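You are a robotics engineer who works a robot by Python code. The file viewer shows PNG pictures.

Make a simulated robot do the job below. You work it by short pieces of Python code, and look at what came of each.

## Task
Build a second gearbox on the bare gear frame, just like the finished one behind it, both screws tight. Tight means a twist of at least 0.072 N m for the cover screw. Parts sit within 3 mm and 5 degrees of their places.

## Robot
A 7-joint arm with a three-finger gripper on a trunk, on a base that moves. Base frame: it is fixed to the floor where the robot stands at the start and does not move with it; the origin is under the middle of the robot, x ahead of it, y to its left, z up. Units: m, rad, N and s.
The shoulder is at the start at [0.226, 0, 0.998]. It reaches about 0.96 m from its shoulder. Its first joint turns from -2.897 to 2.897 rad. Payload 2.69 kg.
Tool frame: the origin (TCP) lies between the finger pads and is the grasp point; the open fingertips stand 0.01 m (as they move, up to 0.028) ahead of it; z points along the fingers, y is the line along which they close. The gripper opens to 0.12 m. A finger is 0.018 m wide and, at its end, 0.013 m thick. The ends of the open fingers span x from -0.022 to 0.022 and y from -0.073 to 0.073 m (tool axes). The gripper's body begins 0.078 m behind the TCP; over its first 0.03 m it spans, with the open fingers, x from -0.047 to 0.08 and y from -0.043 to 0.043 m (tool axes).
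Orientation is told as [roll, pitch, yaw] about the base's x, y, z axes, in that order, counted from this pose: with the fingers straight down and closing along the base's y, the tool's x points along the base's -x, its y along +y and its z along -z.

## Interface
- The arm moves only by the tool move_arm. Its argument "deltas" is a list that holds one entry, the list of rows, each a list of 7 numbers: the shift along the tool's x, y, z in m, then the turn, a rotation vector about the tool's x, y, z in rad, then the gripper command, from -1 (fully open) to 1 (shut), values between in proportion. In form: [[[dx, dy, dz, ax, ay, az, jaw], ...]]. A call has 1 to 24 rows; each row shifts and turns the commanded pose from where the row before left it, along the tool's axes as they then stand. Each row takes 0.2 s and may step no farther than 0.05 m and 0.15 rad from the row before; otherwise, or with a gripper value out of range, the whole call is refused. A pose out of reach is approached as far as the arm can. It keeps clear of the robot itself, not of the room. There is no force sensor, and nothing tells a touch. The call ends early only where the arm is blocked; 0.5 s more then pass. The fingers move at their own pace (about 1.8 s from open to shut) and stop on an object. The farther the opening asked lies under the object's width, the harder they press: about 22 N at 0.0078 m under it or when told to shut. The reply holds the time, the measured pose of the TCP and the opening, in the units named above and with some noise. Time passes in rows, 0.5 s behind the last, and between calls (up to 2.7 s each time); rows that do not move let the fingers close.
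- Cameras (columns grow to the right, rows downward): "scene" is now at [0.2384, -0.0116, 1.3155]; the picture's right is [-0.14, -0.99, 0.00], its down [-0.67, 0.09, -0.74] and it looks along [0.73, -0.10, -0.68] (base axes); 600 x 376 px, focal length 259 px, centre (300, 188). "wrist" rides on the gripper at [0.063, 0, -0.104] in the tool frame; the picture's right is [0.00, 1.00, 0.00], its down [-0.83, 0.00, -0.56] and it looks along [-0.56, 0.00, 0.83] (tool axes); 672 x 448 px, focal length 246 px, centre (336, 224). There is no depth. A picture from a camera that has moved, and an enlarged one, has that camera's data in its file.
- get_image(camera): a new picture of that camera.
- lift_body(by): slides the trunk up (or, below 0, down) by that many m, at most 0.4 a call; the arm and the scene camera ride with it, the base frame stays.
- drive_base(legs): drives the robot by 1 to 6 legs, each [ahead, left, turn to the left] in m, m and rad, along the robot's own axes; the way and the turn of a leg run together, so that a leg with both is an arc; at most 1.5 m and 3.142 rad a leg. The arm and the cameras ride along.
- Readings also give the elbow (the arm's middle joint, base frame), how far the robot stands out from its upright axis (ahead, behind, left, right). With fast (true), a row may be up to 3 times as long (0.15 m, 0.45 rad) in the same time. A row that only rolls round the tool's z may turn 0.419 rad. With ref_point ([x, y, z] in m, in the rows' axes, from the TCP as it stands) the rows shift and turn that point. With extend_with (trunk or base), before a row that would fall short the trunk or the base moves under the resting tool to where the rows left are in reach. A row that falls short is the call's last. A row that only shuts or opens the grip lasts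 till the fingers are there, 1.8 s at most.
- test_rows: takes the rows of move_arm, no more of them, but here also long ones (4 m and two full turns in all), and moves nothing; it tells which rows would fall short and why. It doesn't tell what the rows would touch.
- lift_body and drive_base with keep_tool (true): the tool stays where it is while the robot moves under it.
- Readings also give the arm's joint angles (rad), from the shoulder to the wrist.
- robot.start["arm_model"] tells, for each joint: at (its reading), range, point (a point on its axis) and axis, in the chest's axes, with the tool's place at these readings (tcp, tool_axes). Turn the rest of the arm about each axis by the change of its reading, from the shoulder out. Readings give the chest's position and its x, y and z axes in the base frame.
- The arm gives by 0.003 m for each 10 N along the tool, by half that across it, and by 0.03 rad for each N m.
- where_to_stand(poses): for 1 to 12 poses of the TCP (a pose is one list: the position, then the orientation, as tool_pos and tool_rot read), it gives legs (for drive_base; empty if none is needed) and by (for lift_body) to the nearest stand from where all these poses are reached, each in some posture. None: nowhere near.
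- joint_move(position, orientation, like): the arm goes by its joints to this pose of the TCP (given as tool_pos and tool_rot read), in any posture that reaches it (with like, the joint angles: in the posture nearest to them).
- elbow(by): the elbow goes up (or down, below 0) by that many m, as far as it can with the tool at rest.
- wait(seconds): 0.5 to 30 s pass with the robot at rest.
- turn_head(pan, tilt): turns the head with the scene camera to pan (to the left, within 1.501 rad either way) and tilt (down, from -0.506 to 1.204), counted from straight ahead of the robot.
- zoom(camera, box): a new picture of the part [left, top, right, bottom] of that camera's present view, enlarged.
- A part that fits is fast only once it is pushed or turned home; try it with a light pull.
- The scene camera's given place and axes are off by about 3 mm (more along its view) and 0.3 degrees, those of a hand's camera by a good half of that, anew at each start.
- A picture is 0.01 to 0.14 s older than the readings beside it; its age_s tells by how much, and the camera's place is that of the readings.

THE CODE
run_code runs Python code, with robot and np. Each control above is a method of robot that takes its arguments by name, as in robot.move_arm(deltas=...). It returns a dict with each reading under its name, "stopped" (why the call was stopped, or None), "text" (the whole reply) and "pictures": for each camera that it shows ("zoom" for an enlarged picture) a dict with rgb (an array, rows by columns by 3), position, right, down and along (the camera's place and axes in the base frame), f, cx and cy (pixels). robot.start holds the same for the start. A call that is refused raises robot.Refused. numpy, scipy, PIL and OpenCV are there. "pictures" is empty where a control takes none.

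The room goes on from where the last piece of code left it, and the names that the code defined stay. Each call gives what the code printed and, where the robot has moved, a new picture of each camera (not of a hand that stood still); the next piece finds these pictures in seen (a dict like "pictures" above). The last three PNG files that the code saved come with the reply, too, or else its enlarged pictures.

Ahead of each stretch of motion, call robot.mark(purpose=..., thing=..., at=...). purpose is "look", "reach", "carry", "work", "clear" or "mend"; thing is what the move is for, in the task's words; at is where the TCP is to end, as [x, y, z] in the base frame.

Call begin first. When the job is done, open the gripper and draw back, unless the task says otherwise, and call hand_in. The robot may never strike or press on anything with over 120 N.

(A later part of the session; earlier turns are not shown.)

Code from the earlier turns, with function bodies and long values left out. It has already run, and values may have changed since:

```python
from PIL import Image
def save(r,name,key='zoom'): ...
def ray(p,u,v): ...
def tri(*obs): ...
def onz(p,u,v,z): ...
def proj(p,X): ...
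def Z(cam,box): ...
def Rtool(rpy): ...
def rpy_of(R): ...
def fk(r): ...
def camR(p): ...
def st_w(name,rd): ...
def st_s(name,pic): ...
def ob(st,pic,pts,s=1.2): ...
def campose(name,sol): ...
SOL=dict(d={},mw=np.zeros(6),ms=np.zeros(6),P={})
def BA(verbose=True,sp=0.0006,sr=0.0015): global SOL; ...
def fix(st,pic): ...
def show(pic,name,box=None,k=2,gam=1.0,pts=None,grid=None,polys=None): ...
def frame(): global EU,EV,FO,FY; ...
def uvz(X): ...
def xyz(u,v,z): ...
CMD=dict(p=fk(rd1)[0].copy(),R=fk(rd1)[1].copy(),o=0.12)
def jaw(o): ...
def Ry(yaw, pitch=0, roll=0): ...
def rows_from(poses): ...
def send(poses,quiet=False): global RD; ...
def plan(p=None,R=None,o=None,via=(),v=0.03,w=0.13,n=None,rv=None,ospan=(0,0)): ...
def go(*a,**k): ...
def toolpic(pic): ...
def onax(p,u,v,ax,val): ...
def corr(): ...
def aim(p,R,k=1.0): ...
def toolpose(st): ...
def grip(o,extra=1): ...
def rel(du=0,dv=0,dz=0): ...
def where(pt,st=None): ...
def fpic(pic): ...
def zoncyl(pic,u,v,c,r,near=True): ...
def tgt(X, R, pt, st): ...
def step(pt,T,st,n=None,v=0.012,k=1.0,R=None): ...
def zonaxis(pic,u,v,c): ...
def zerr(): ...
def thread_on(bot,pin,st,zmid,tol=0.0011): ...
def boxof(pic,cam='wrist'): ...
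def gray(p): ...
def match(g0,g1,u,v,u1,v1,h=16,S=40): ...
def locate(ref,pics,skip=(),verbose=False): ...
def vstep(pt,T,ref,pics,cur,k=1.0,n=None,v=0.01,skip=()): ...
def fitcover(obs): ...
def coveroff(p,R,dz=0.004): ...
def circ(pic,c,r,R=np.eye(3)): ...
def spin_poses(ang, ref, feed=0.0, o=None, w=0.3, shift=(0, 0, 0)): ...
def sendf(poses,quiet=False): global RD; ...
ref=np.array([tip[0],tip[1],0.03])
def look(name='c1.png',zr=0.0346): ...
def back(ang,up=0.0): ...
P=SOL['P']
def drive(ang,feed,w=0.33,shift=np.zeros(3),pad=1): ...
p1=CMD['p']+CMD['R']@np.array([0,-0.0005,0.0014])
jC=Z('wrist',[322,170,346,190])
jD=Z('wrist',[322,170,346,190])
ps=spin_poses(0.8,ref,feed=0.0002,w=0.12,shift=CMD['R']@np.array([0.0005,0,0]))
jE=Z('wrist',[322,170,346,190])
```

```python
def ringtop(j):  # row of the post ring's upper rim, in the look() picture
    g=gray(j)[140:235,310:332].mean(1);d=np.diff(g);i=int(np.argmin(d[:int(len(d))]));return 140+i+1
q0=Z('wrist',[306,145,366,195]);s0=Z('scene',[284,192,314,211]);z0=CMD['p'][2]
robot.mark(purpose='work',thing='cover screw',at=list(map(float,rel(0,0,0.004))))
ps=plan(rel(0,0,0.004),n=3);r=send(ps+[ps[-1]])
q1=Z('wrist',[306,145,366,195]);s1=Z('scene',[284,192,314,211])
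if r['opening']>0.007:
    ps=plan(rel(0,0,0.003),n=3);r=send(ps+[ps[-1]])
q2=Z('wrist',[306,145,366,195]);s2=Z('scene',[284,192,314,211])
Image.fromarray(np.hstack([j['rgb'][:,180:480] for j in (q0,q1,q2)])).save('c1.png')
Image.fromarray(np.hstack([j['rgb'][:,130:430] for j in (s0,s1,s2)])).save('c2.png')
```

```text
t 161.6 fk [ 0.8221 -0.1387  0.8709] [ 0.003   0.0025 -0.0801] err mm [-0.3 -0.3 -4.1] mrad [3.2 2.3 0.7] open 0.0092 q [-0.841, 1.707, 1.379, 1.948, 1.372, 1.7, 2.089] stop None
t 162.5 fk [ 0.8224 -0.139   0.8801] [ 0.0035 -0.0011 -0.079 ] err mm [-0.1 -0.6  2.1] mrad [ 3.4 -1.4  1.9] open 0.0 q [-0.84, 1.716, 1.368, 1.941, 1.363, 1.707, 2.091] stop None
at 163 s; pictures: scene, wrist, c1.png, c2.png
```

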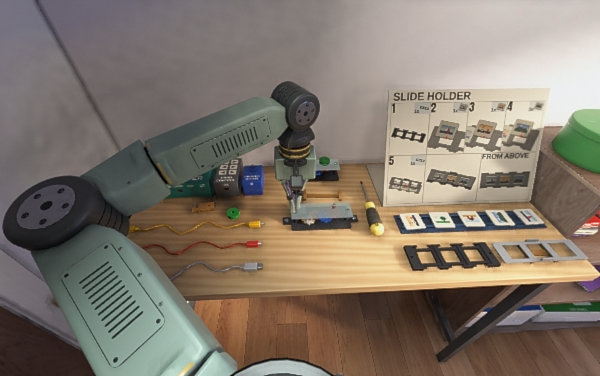

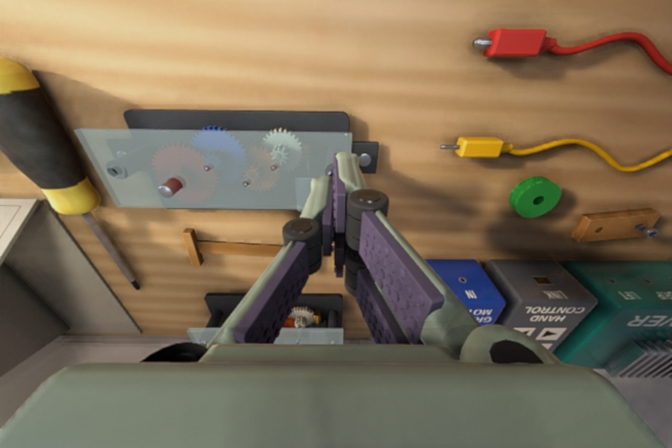

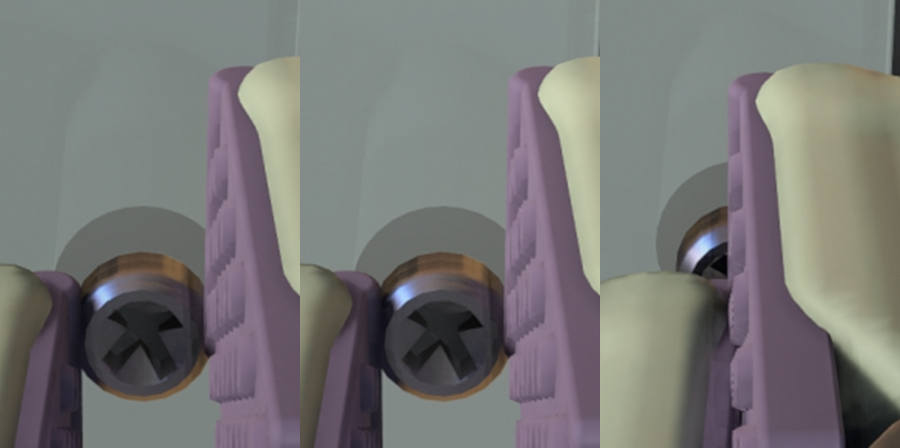

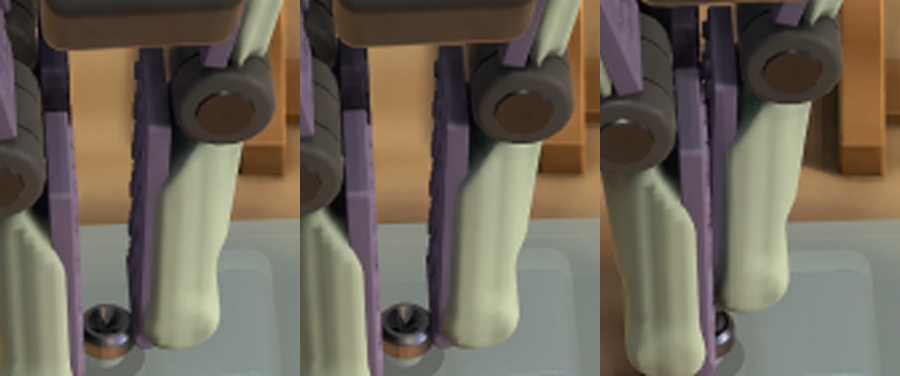

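```python
ref=np.array([-0.0065,-0.0003,0.03])
RS=Ry(FY+np.pi)
tp=np.array([*P['screwB'][:2],0.858])-RS@np.array([-0.0065,0,0])
robot.mark(purpose='reach',thing='second cover screw',at=list(map(float,tp)))
ps=plan(tp,RS,0.018,via=[CMD['p']+[0,0.005,0.035],tp+[-0.02,-0.04,0.055],tp+[0,0,0.03]],rv=[0,0,np.pi+FY-rpy_of(CMD['R'])[2]],n=26)
print(max(np.linalg.norm(x[3:6]) for x in rows_from(ps)))
```

```text
0.15084283595580517
at 163 s; pictures: none, as the robot has not moved
```

```python
send(plan(rel(0,0,0.012),o=0.018,n=1),quiet=True)
ps=plan(tp,RS,0.018,via=[CMD['p']+[0,0.01,0.025],tp+[-0.02,-0.04,0.055],tp+[0,0,0.03]],rv=[0,0,np.pi+FY-rpy_of(CMD['R'])[2]],n=23)
r=sendf(ps+[ps[-1]])
st_w('W29',r)
k1=Z('wrist',[286,125,386,215]);k3=Z('scene',[185,190,235,222])
show(k1,'c1.png',k=1.5,grid=50,gam=0.7);show(k3,'c2.png',k=1.5,grid=50,gam=0.7)
```

```text
t 168.1 fk [0.9029 0.1139 0.8581] [ 0.0012 -0.0009  3.0552] err mm [-0.7 -1.   0.1] mrad [-1.2  1.  -1.5] open 0.0181 q [-1.119, 1.89, 1.658, 1.531, 1.246, 1.501, -0.3] stop None
at 168 s; pictures: scene, wrist, c1.png, c2.png
```

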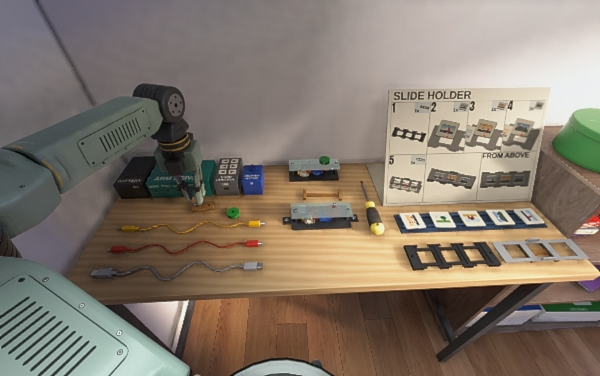

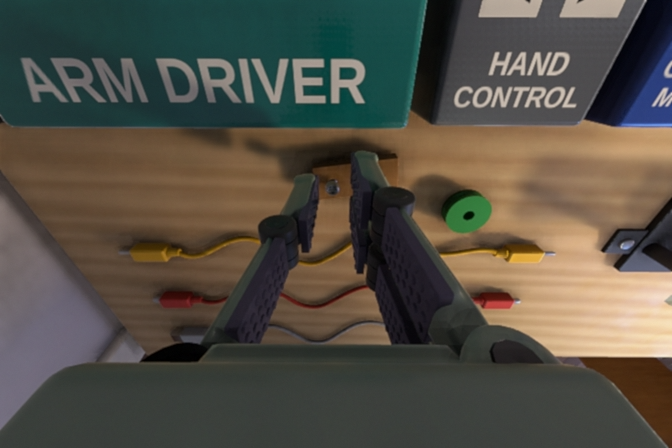

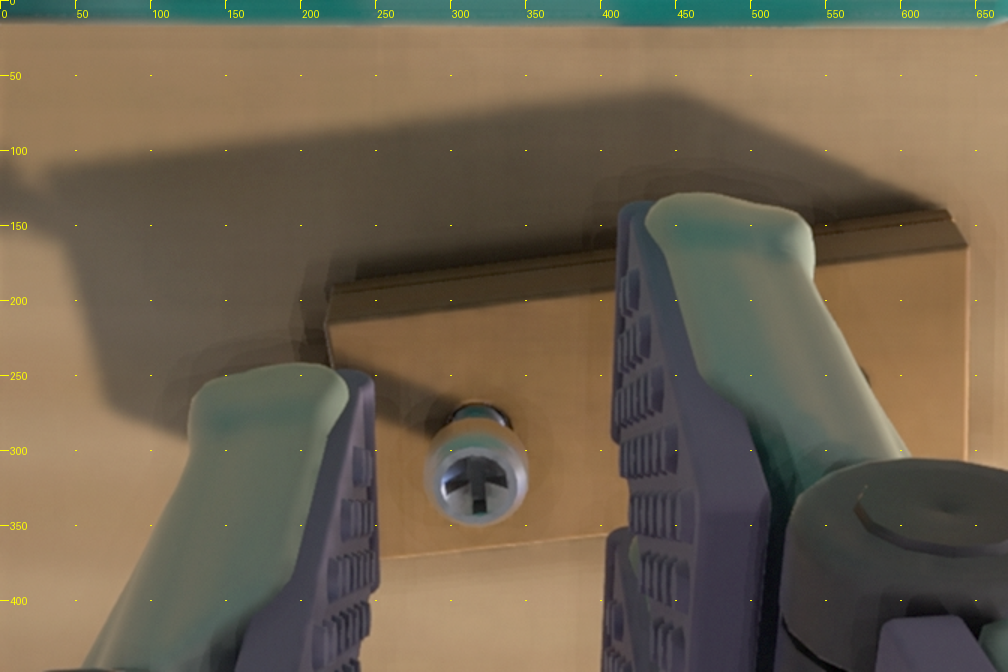

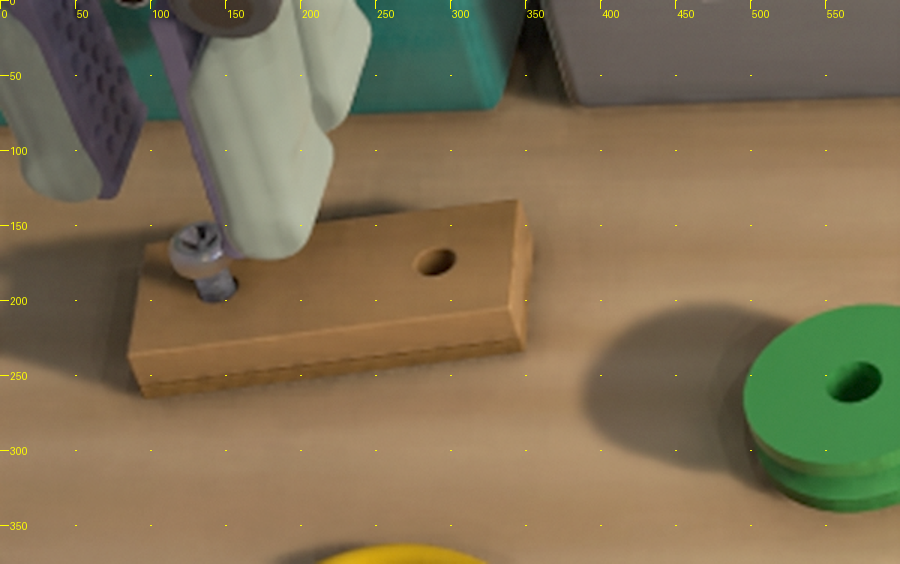

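```python
k4=Z('wrist',[430,180,505,240]);show(k4,'c3.png',k=1.2,grid=50)
ob('W29',k1,dict(screwB=(317,324),blkBR=(645,164)))
BA(verbose=False,sp=0.001,sr=0.002);frame();P=SOL['P'];p,R=toolpose('W29');print(SOL['d']['W29'])
g=R.T@(P['screwB']-p);print(g)
tp=CMD['p']+RS@(g-np.array([-0.0065,-0.0003,0.0218]))
robot.mark(purpose='reach',thing='second cover screw',at=list(map(float,tp)))
ps=plan(tp,RS,0.018,n=3);r=send(ps+[ps[-1]])
k1=Z('wrist',[306,170,366,210]);T=toolpic(k1)
show(k1,'c1.png',k=1.5,grid=50,gam=0.7,polys=[circ(T,[-0.0065,-0.0003,0.0218],0.0034)])
```

```text
rms 0.5046316961397441 mw [ 0.0011  0.0004  0.0002 -0.003  -0.0009 -0.002 ] ms [ 0.0005  0.0005 -0.0019 -0.0004  0.0063 -0.0046]
  bad W1 mcFL [0.2944 5.2417]
[-0.0001 -0.0004  0.0003 -0.0004  0.     -0.0005]
[-0.0059 -0.0017  0.0375]
t 169.1 fk [0.9034 0.1151 0.8425] [0.0011 0.0005 3.0539] err mm [-0.9 -1.2  0.2] mrad [-1.2 -0.4 -2.8] open 0.0181 q [-1.119, 1.871, 1.677, 1.539, 1.265, 1.478, -0.302] stop None
at 169 s; pictures: scene, wrist, c3.png, c1.png
```

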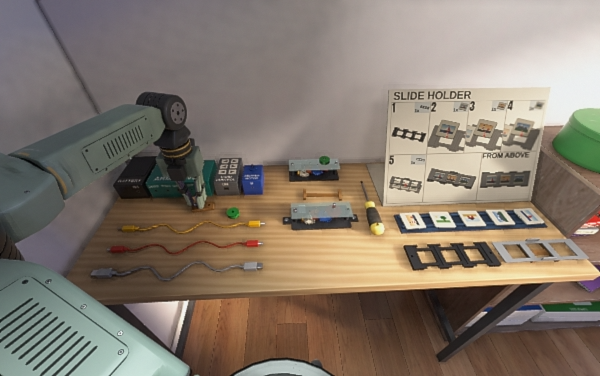

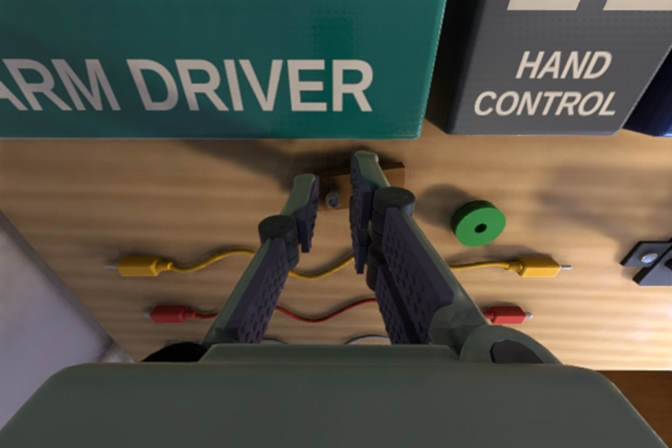

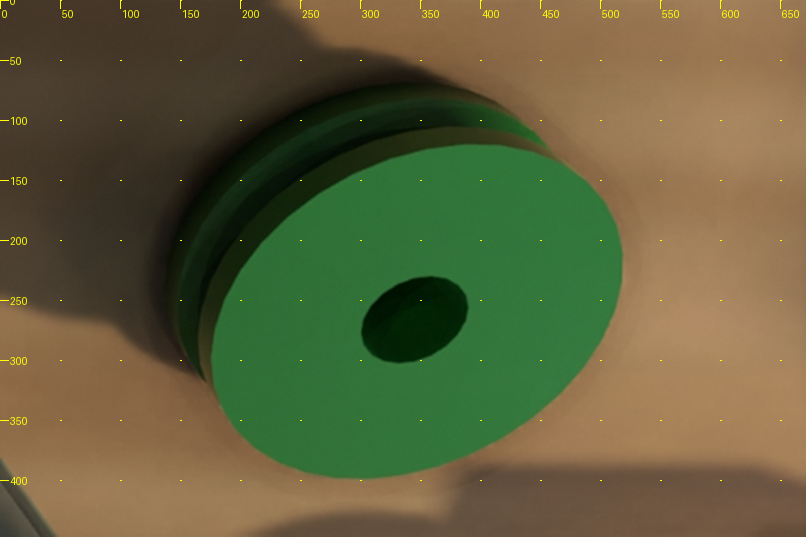

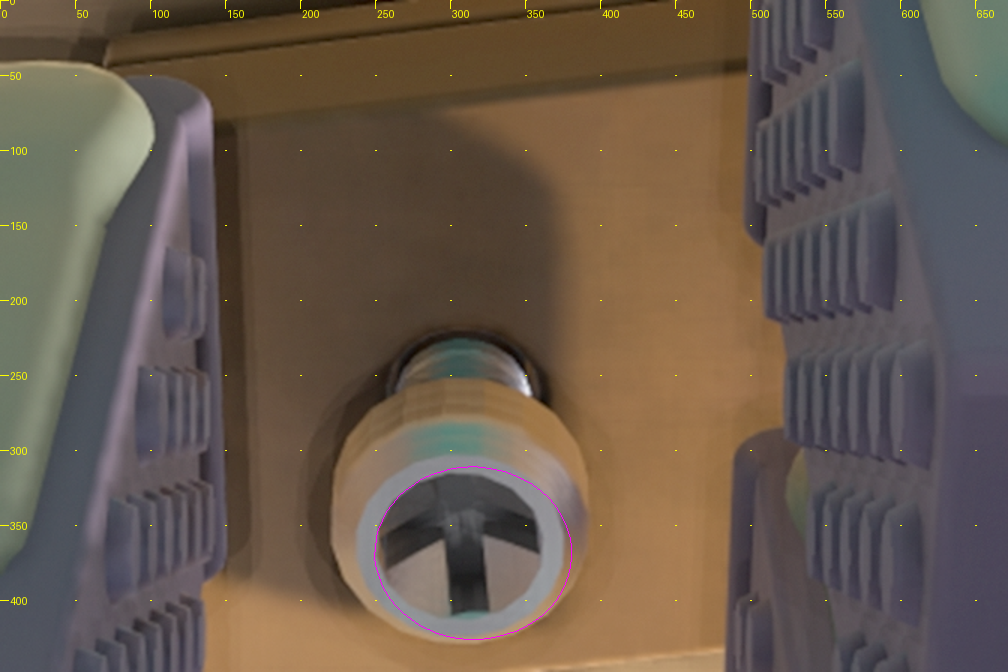

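```python
ob('W29',k4,dict(pulley=(345,266)),s=2)
p1=CMD['p']+RS@np.array([0.0002,-0.0003,0])
r=send([(p1,CMD['R'],0.018),(p1,CMD['R'],0.0)])
k2=Z('wrist',[306,170,366,210])
assert 0.0075<r['opening']<0.0105
tip=np.array([-0.0063,-0.0003,0.038]);RS2=Ry(FY+np.radians(271))
tp=np.array([*P['postR'][:2],0.8485])-RS2@tip
robot.mark(purpose='carry',thing='second cover screw',at=list(map(float,tp)))
send(plan(rel(0,0,0.014),n=2),quiet=True)
ps=plan(tp,RS2,via=[CMD['p']+[0,0,0.03],CMD['p']+[-0.015,-0.04,0.06],tp+[0.003,0.02,0.032],tp+[0,0,0.018]],n=21)
r=send(ps+[ps[-1]])
st_w('W30',r)
j1=Z('wrist',[306,160,366,210]);j2=Z('wrist',[225,0,465,160]);j3=Z('scene',[315,190,365,222])
show(j1,'c1.png',k=1.5,grid=50,gam=0.8);show(j2,'c2.png',k=1.5,grid=50,gam=0.8);show(j3,'c3.png',k=1.5,grid=50,gam=0.8)
```

```text
t 170.0 fk [0.9034 0.1151 0.8425] [0.0011 0.0005 3.0539] err mm [-1.1 -1.4  0.2] mrad [-1.2 -0.4 -2.8] open 0.0087 q [-1.119, 1.871, 1.677, 1.539, 1.265, 1.478, -0.302] stop None
t 175.6 fk [ 0.8054 -0.2643  0.8888] [ 0.0014 -0.004  -1.6379] err mm [-0.6 -0.7  2.3] mrad [-4.1 -1.1  0.3] open 0.0087 q [-0.564, 1.93, 1.504, 1.866, 1.208, 1.524, -2.81] stop None
at 176 s; pictures: scene, wrist, c1.png, c2.png, c3.png
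```

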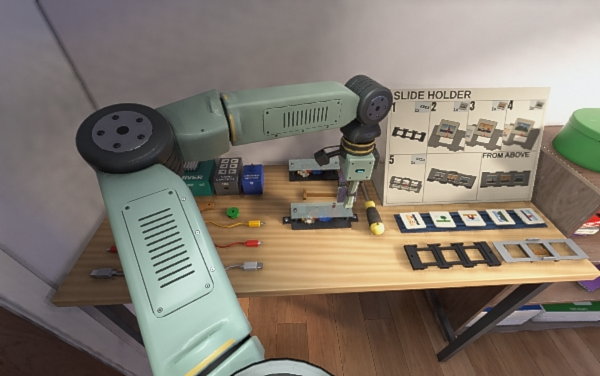

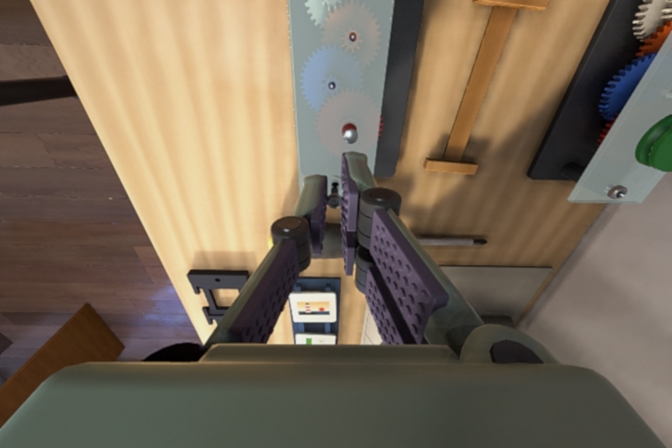

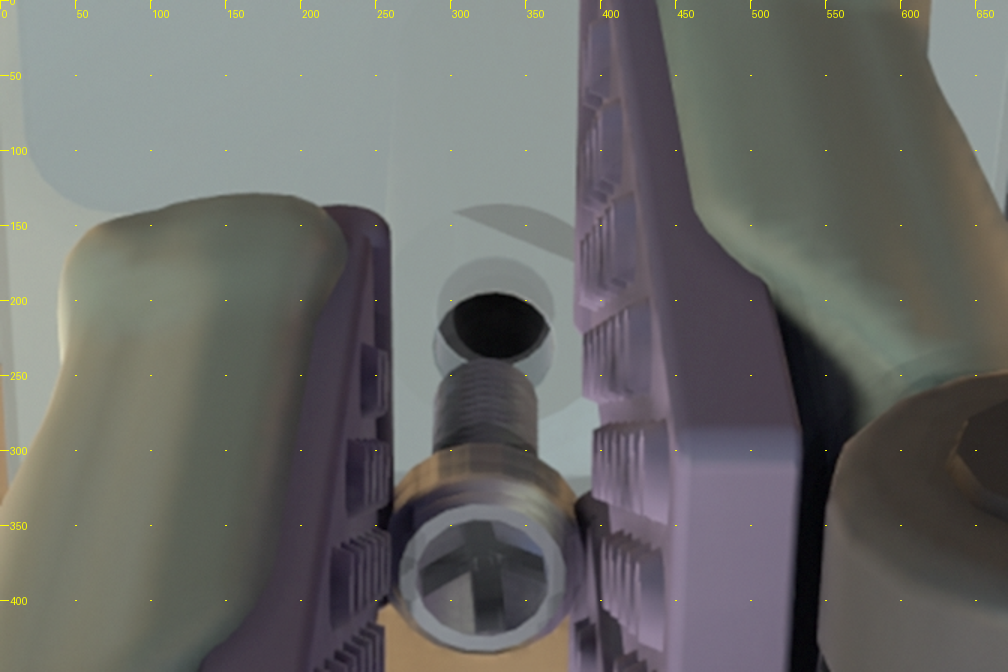

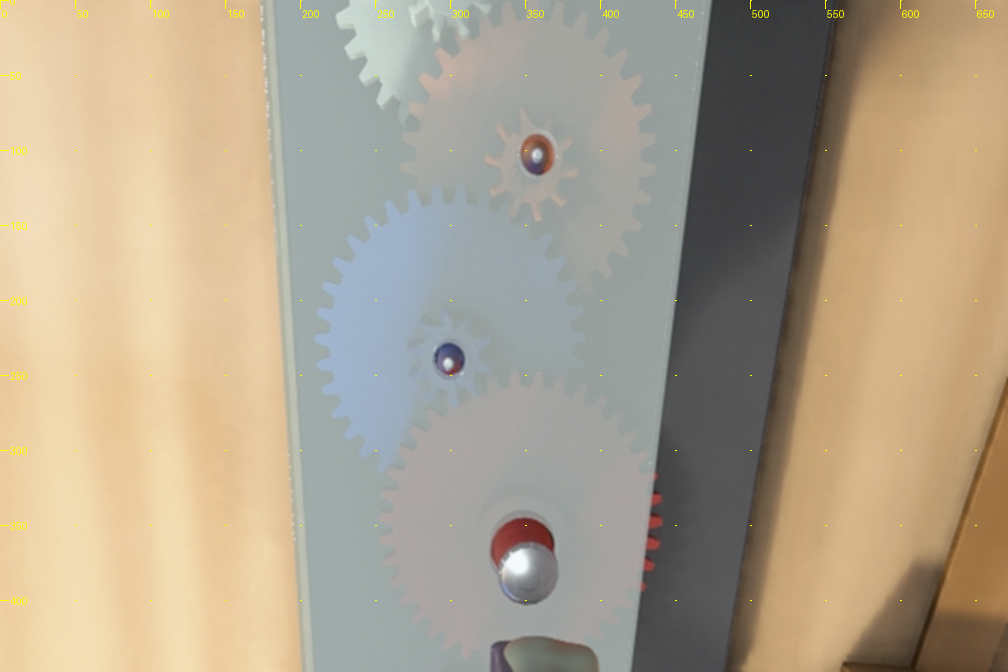

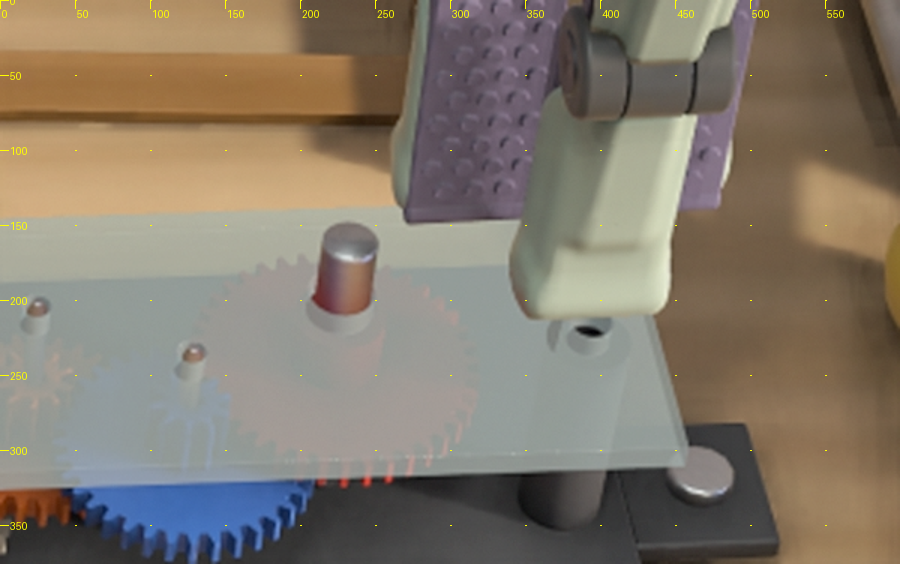

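```python
ob('W30',j1,dict(postR=(332.5,210.5)),s=2);ob('W30',j2,dict(pin2=(358,103.5),pin3=(299,242.5),shaft=(352,382)))
BA(verbose=False,sp=0.001,sr=0.002);frame();P=SOL['P'];p,R=toolpose('W30');print(SOL['d']['W30'])
T=toolpic(j1);hd=onax(T,323.5,384,2,0.022);tip=onax(T,323.5,271.5,2,0.0382);g=R.T@(P['postR']-p);print(hd,tip,g)
d=g-tip;d[2]-=0.005
ps=plan(CMD['p']+RS2@d,n=2);r=send(ps+[ps[-1]])
j1=Z('wrist',[306,160,366,210]);T=toolpic(j1)
show(j1,'c1.png',k=1.5,grid=50,gam=0.8,polys=[circ(T,[tip[0],tip[1],0.0432],0.00595),circ(T,[tip[0],tip[1],0.0432],0.0022)])
```

```text
rms 0.5025550889373054 mw [ 0.0011  0.0004  0.0002 -0.003  -0.0008 -0.0022] ms [ 0.0005  0.0005 -0.0019 -0.0005  0.0063 -0.0048]
  bad W1 mcFL [0.29   5.2363]
[-0.0003  0.0006 -0.0007  0.0001  0.0001  0.0003]
[-0.0065 -0.0001  0.022 ] [-0.0064 -0.0002  0.0382] [-0.006   0.0005  0.0477]
t 176.3 fk [ 0.8056 -0.2636  0.8848] [ 0.0029 -0.0023 -1.6395] err mm [-1.  -0.2  2.8] mrad [-2.5 -2.7 -1.3] open 0.0087 q [-0.565, 1.927, 1.511, 1.871, 1.215, 1.518, -2.81] stop None
at 176 s; pictures: scene, wrist, c1.png
```

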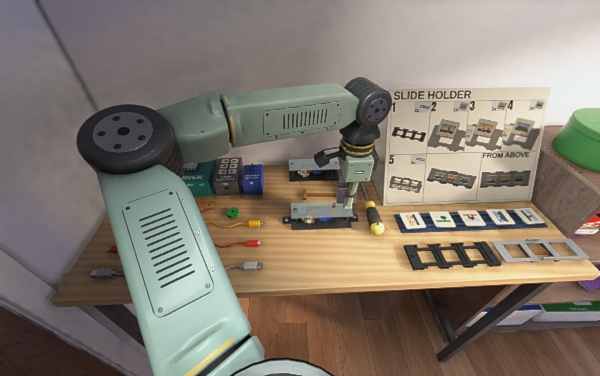

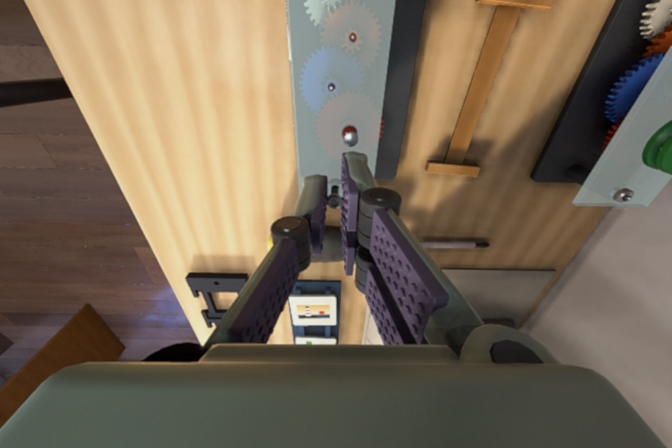

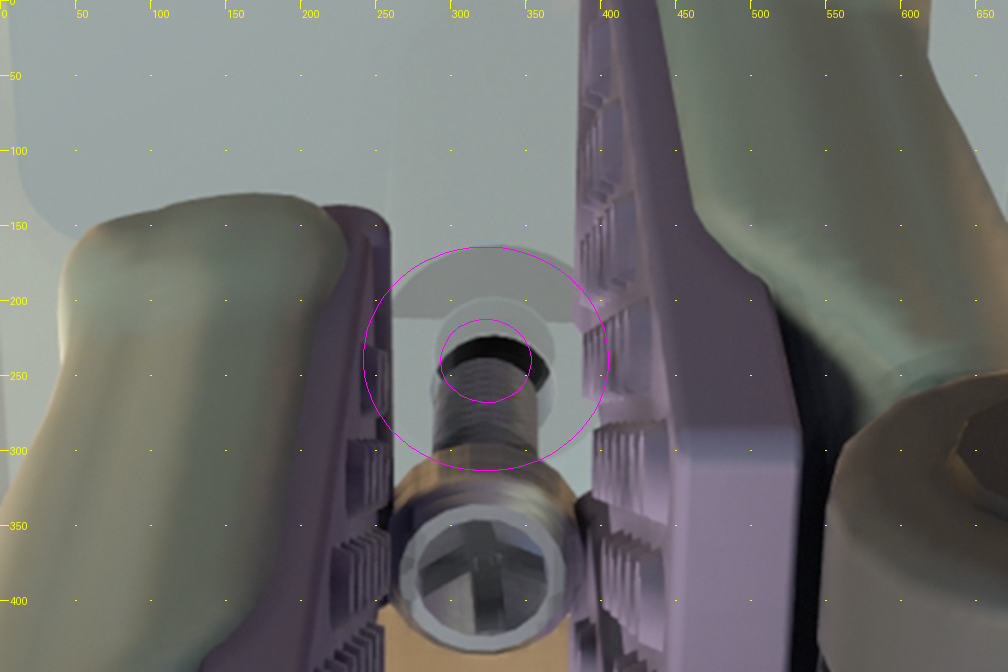

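```python
p1=CMD['p']+RS2@np.array([0,0.0004,0.001])
ps=[(p1,RS2,0.0)]+[(p1+RS2@np.array([0,0.0001,dz]),RS2,0.0) for dz in (0.002,0.0045,0.007,0.0085,0.0085)]
r=send(ps)
ref=np.array([tip[0],tip[1],0.03])
def look(name='c1.png',zr=0.0346):
    j=Z('wrist',[306,160,366,210]);T=toolpic(j)
    show(j,name,k=1.5,grid=50,gam=0.8,polys=[circ(T,[ref[0],ref[1],zr],0.00595),circ(T,[ref[0],ref[1],0.022],0.0034)]);return j
j1=look('c1.png',0.0346)
p,R=locate('W30',[j2]);print(p,CMD['p'],R.T@(P['postR']-p))
```

```text
t 177.6 fk [ 0.8065 -0.2645  0.8804] [ 0.0059 -0.0057 -1.6377] err mm [-0.6 -1.1  8. ] mrad [-6.1 -5.5  0.5] open 0.0087 q [-0.564, 1.922, 1.52, 1.871, 1.223, 1.508, -2.81] stop None
   located with 3 rms 0.31 vs fk mm [0.4 0.2 1.1]
[ 0.8066 -0.2638  0.8808] [ 0.8071 -0.2634  0.8725] [-0.0061 -0.0011  0.0405]
at 178 s; pictures: scene, wrist, c1.png
```

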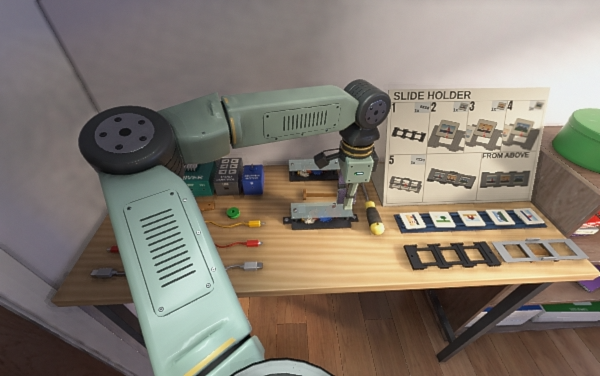

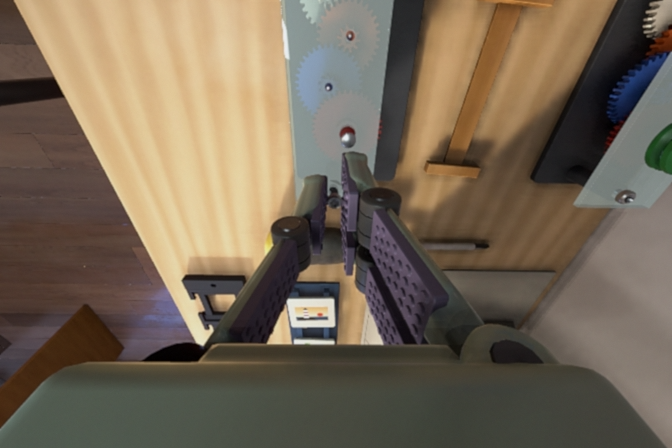

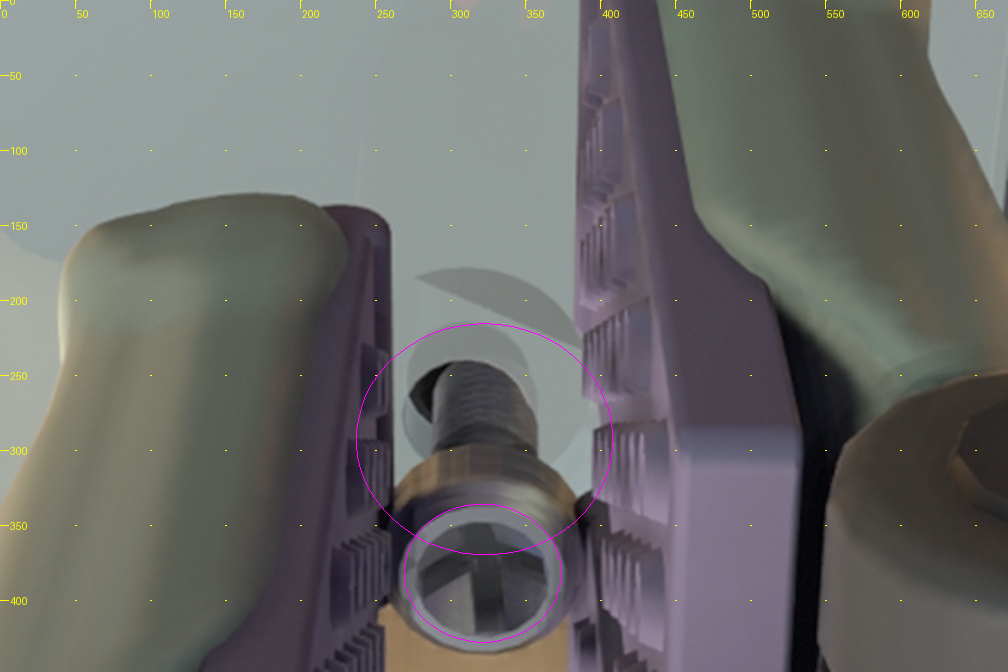

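```python
robot.mark(purpose='mend',thing='second cover screw',at=list(map(float,rel(0,0,0.006))))
ps=plan(CMD['p']+RS2@np.array([0,-0.0005,-0.0062]),n=2);r=send(ps+[ps[-1]])
j1=look('c1.png',0.0405)
p,R=locate('W30',[j2]);print(p,CMD['p'],R.T@(P['postR']-p))
```

```text
t 178.4 fk [ 0.805  -0.2636  0.8792] [ 0.0002 -0.0019 -1.6401] err mm [-1.6 -0.2  0.5] mrad [-1.9 -0.1 -1.9] open 0.0087 q [-0.562, 1.909, 1.511, 1.873, 1.23, 1.524, -2.815] stop None
   located with 3 rms 0.41 vs fk mm [ 0.8 -0.7  1.3]
[ 0.8055 -0.2637  0.8798] [ 0.8066 -0.2634  0.8787] [-0.0062  0.0002  0.0395]
at 178 s; pictures: scene, wrist, c1.png
```

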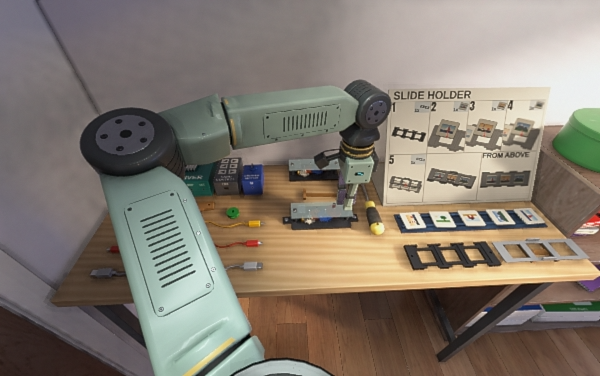

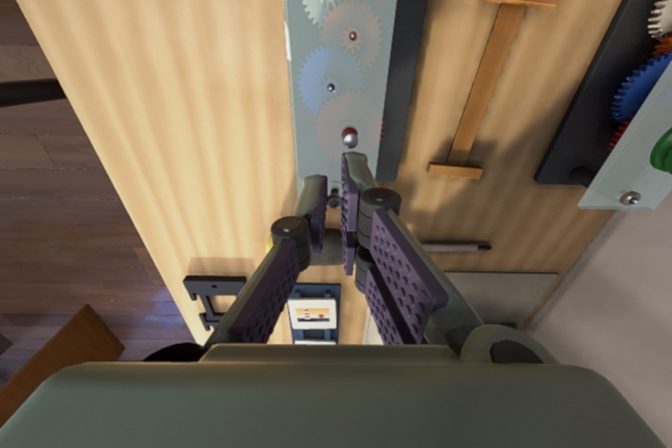

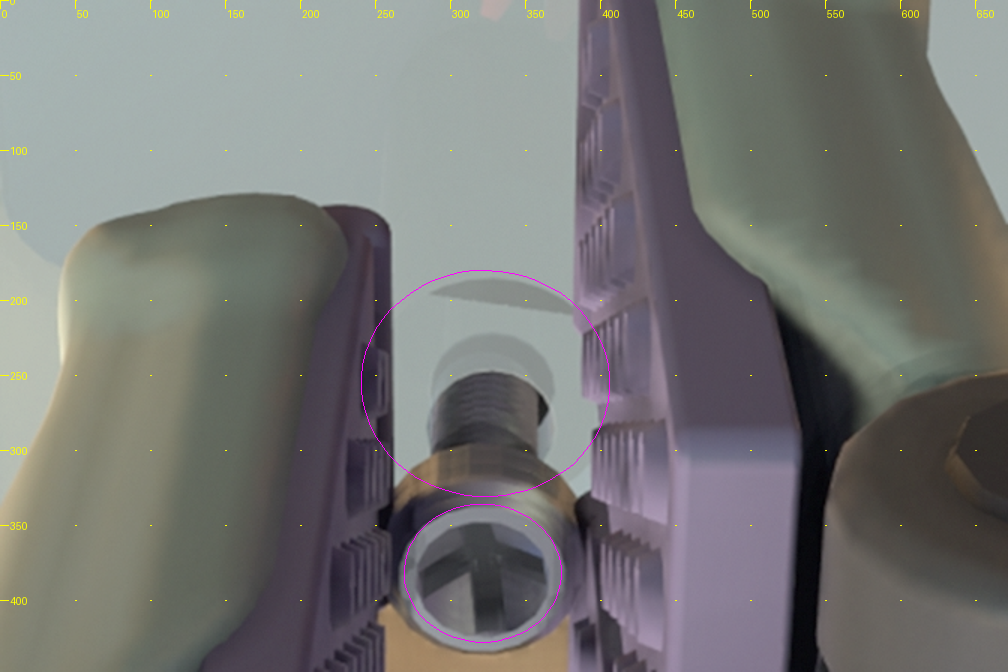

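```python
ps=plan(CMD['p']+RS2@np.array([0.0001,0.0002,0.003]),n=2);r=send(ps+[ps[-1]])
j1=look('c1.png',0.0365)
p,R=locate('W30',[j2]);print(p,CMD['p'],R.T@(P['postR']-p))
j4=Z('scene',[325,195,355,215]);show(j4,'c2.png',k=1.5,grid=50,gam=0.8)
j5=Z('wrist',[320,120,380,170]);show(j5,'c3.png',k=1.2,grid=50,gam=0.8)
```

```text
t 179.3 fk [ 0.8056 -0.2647  0.8771] [ 0.0031 -0.004  -1.642 ] err mm [-1.2 -1.4  1.4] mrad [-4.2 -2.8 -3.8] open 0.0087 q [-0.56, 1.906, 1.515, 1.874, 1.236, 1.518, -2.815] stop None
   located with 3 rms 0.47 vs fk mm [0.6 0.5 1.5]
[ 0.8059 -0.2637  0.8778] [ 0.8068 -0.2633  0.8757] [-0.0062 -0.0003  0.0375]
at 179 s; pictures: scene, wrist, c1.png, c2.png, c3.png
```

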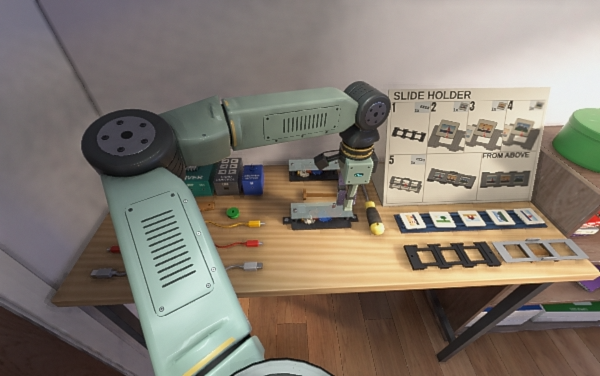

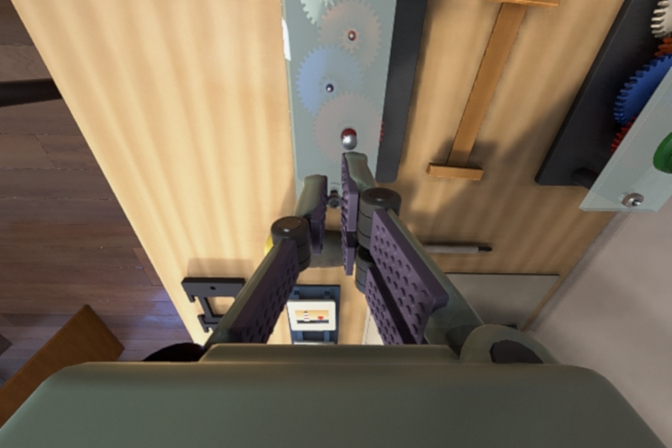

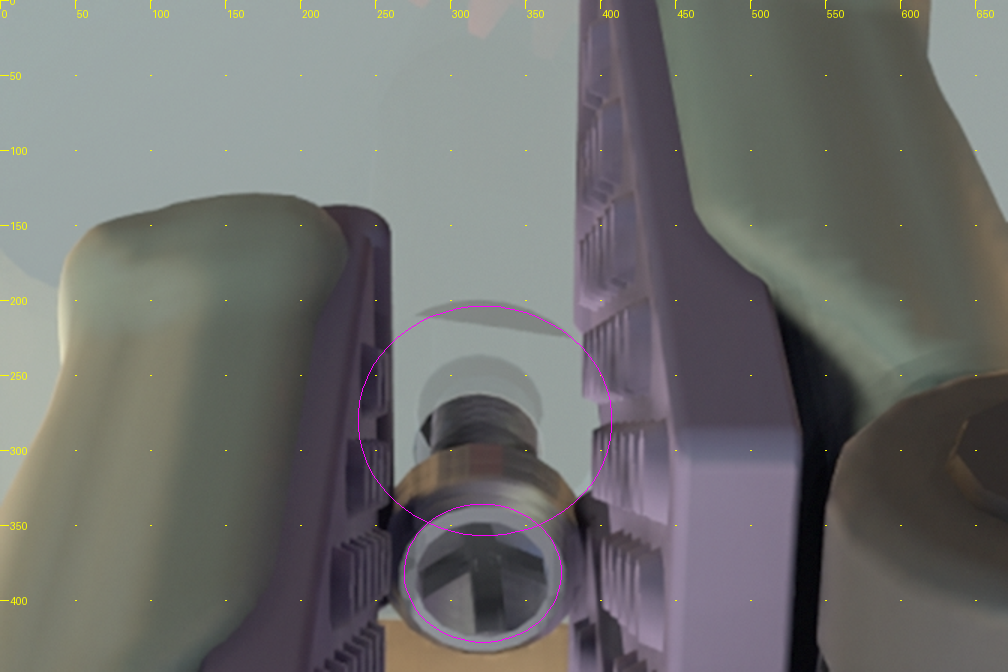

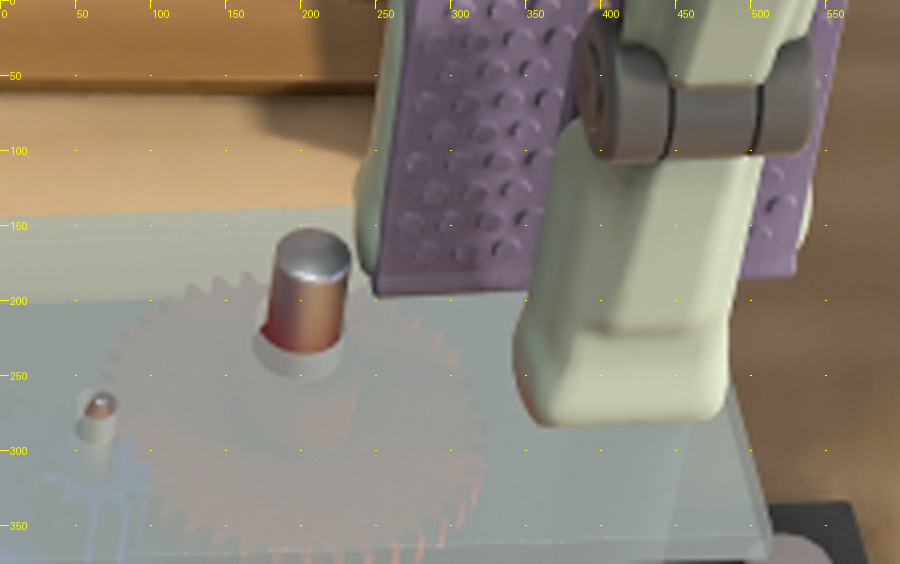

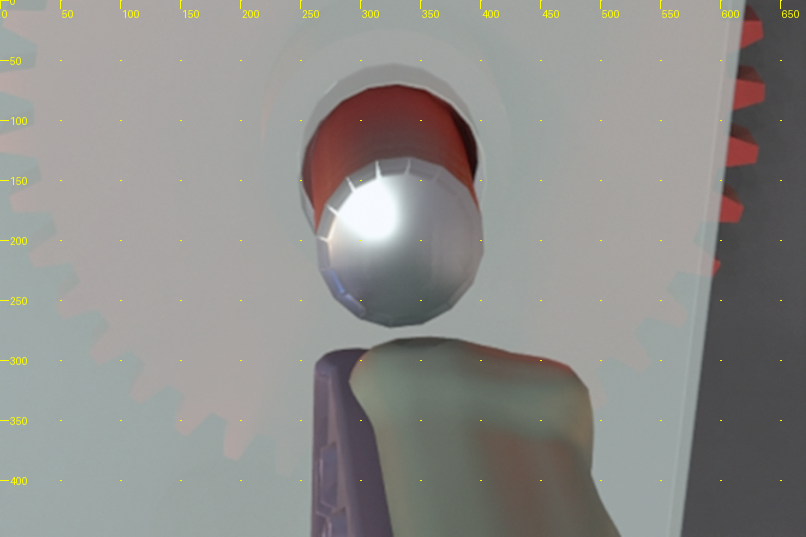

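```python
ps=spin_poses(np.radians(321),ref,feed=0.002,w=0.28)
robot.mark(purpose='work',thing='second cover screw',at=list(map(float,ps[-1][0])))
r=sendf(ps+[ps[-1]])
st_w('W31',r)
j1=look('c1.png',0.0346)
j4=Z('scene',[325,195,355,215]);show(j4,'c2.png',k=1.5,grid=50,gam=0.8)
```

```text
t 184.3 fk [ 0.8015 -0.2646  0.8751] [ 0.0025  0.0014 -0.9607] err mm [-1.2 -0.3  1.4] mrad [ 2.6 -1.3 -3.2] open 0.0087 q [-0.527, 1.665, 1.358, 1.89, 1.414, 1.744, 2.716] stop None
at 184 s; pictures: scene, wrist, c1.png, c2.png
```

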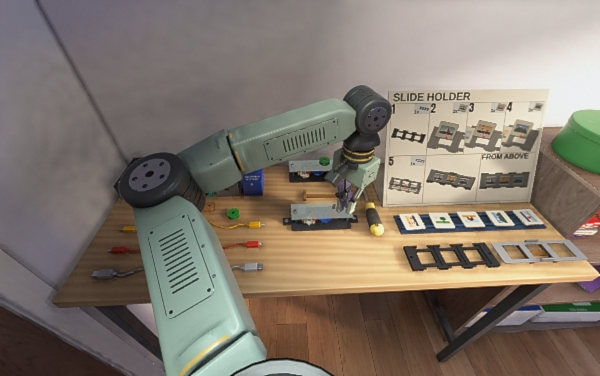

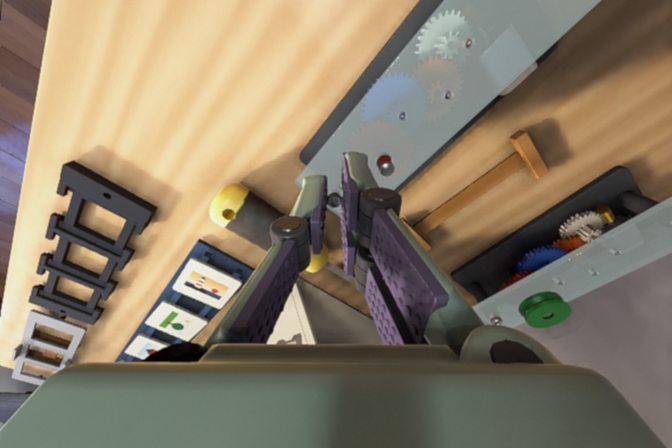

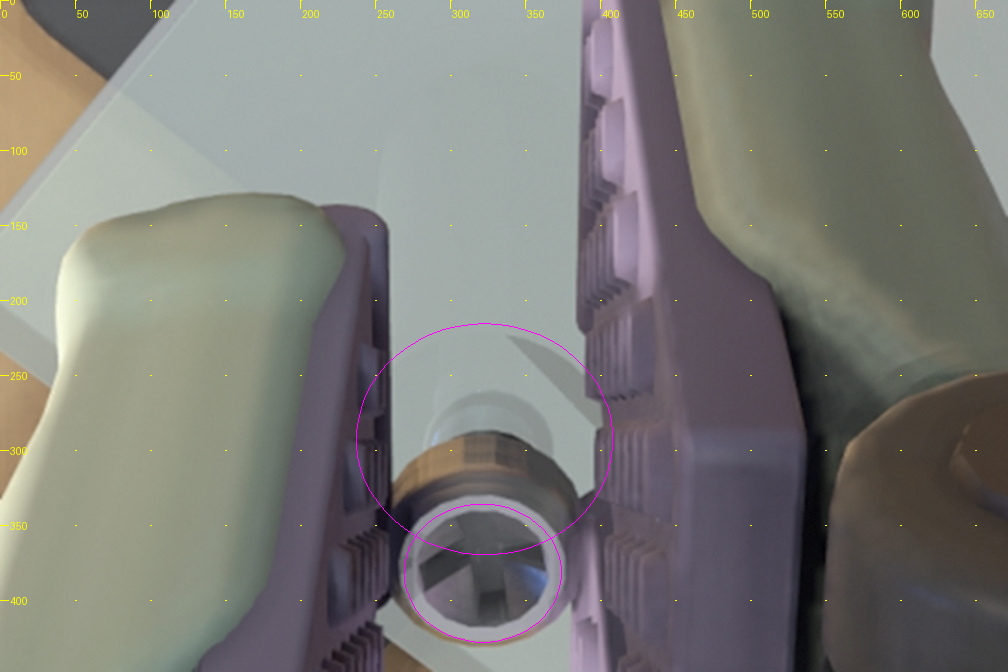

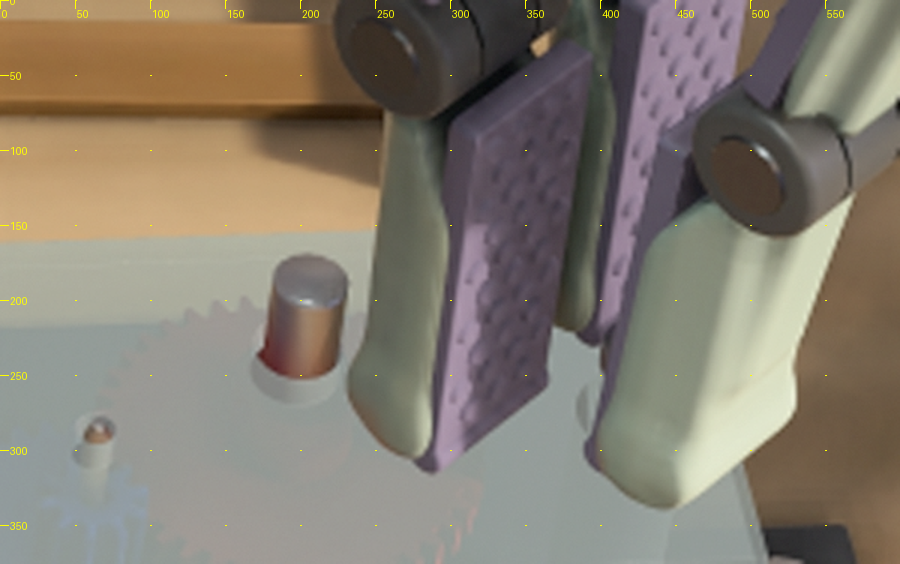

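```python
A=np.radians(315)
def back(ang,up=0.0):
    ps=spin_poses(-ang,ref,feed=-up,o=0.014,w=0.42)
    return sendf([(CMD['p'],CMD['R'],0.014)]+ps+[ps[-1]])
def drive(ang,feed,w=0.38,shift=np.zeros(3),pad=0):
    p0=CMD['p'].copy();first=[(p0+shift,CMD['R'],0.014)] if np.any(shift) else []
    CMD['p']=p0+shift;ps=spin_poses(ang,ref,feed=feed,o=0.0,w=w);CMD['p']=p0
    return sendf(first+[(p0+shift,CMD['R'],0.0)]+ps+[ps[-1]]*pad)
back(A,up=-0.0008);look('c1.png',0.0338)
drive(A,0.0006);back(A);look('c2.png',0.033)
drive(A,0.0006);back(A);look('c3.png',0.0324)
```

```text
t 188.3 fk [ 0.8067 -0.2648  0.8717] [-0.0001 -0.002  -1.7382] err mm [-0.8 -1.4 -1.1] mrad [-1.9  0.5  4.7] open 0.014 q [-0.56, 1.943, 1.552, 1.874, 1.208, 1.477, -2.704] stop None
t 192.8 fk [ 0.8021 -0.2652  0.8727] [-0.0002  0.0027 -0.9641] err mm [-0.6 -0.9  0.5] mrad [ 2.1  1.6 -6.6] open 0.0087 q [-0.524, 1.656, 1.349, 1.887, 1.417, 1.756, 2.719] stop None
t 197.1 fk [ 0.8082 -0.2619  0.8734] [ 0.0021 -0.001  -1.7415] err mm [0.7 1.5 1.2] mrad [-1.3 -1.9  1.5] open 0.0139 q [-0.562, 1.913, 1.525, 1.874, 1.232, 1.51, -2.71] stop None
t 201.5 fk [ 0.8022 -0.2647  0.8726] [-0.0042 -0.0027 -0.9594] err mm [-0.4 -0.4  1. ] mrad [-4.7  1.9 -1.9] open 0.009 q [-0.534, 1.686, 1.361, 1.887, 1.391, 1.728, 2.721] stop None
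t 205.8 fk [ 0.8071 -0.2618  0.8737] [ 0.0051  0.0003 -1.7417] err mm [-0.4  1.6  2.1] mrad [-0.6 -5.   1.2] open 0.0141 q [-0.565, 1.913, 1.527, 1.88, 1.236, 1.506, -2.712] stop None
at 206 s; pictures: scene, wrist, c1.png, c2.png, c3.png
```

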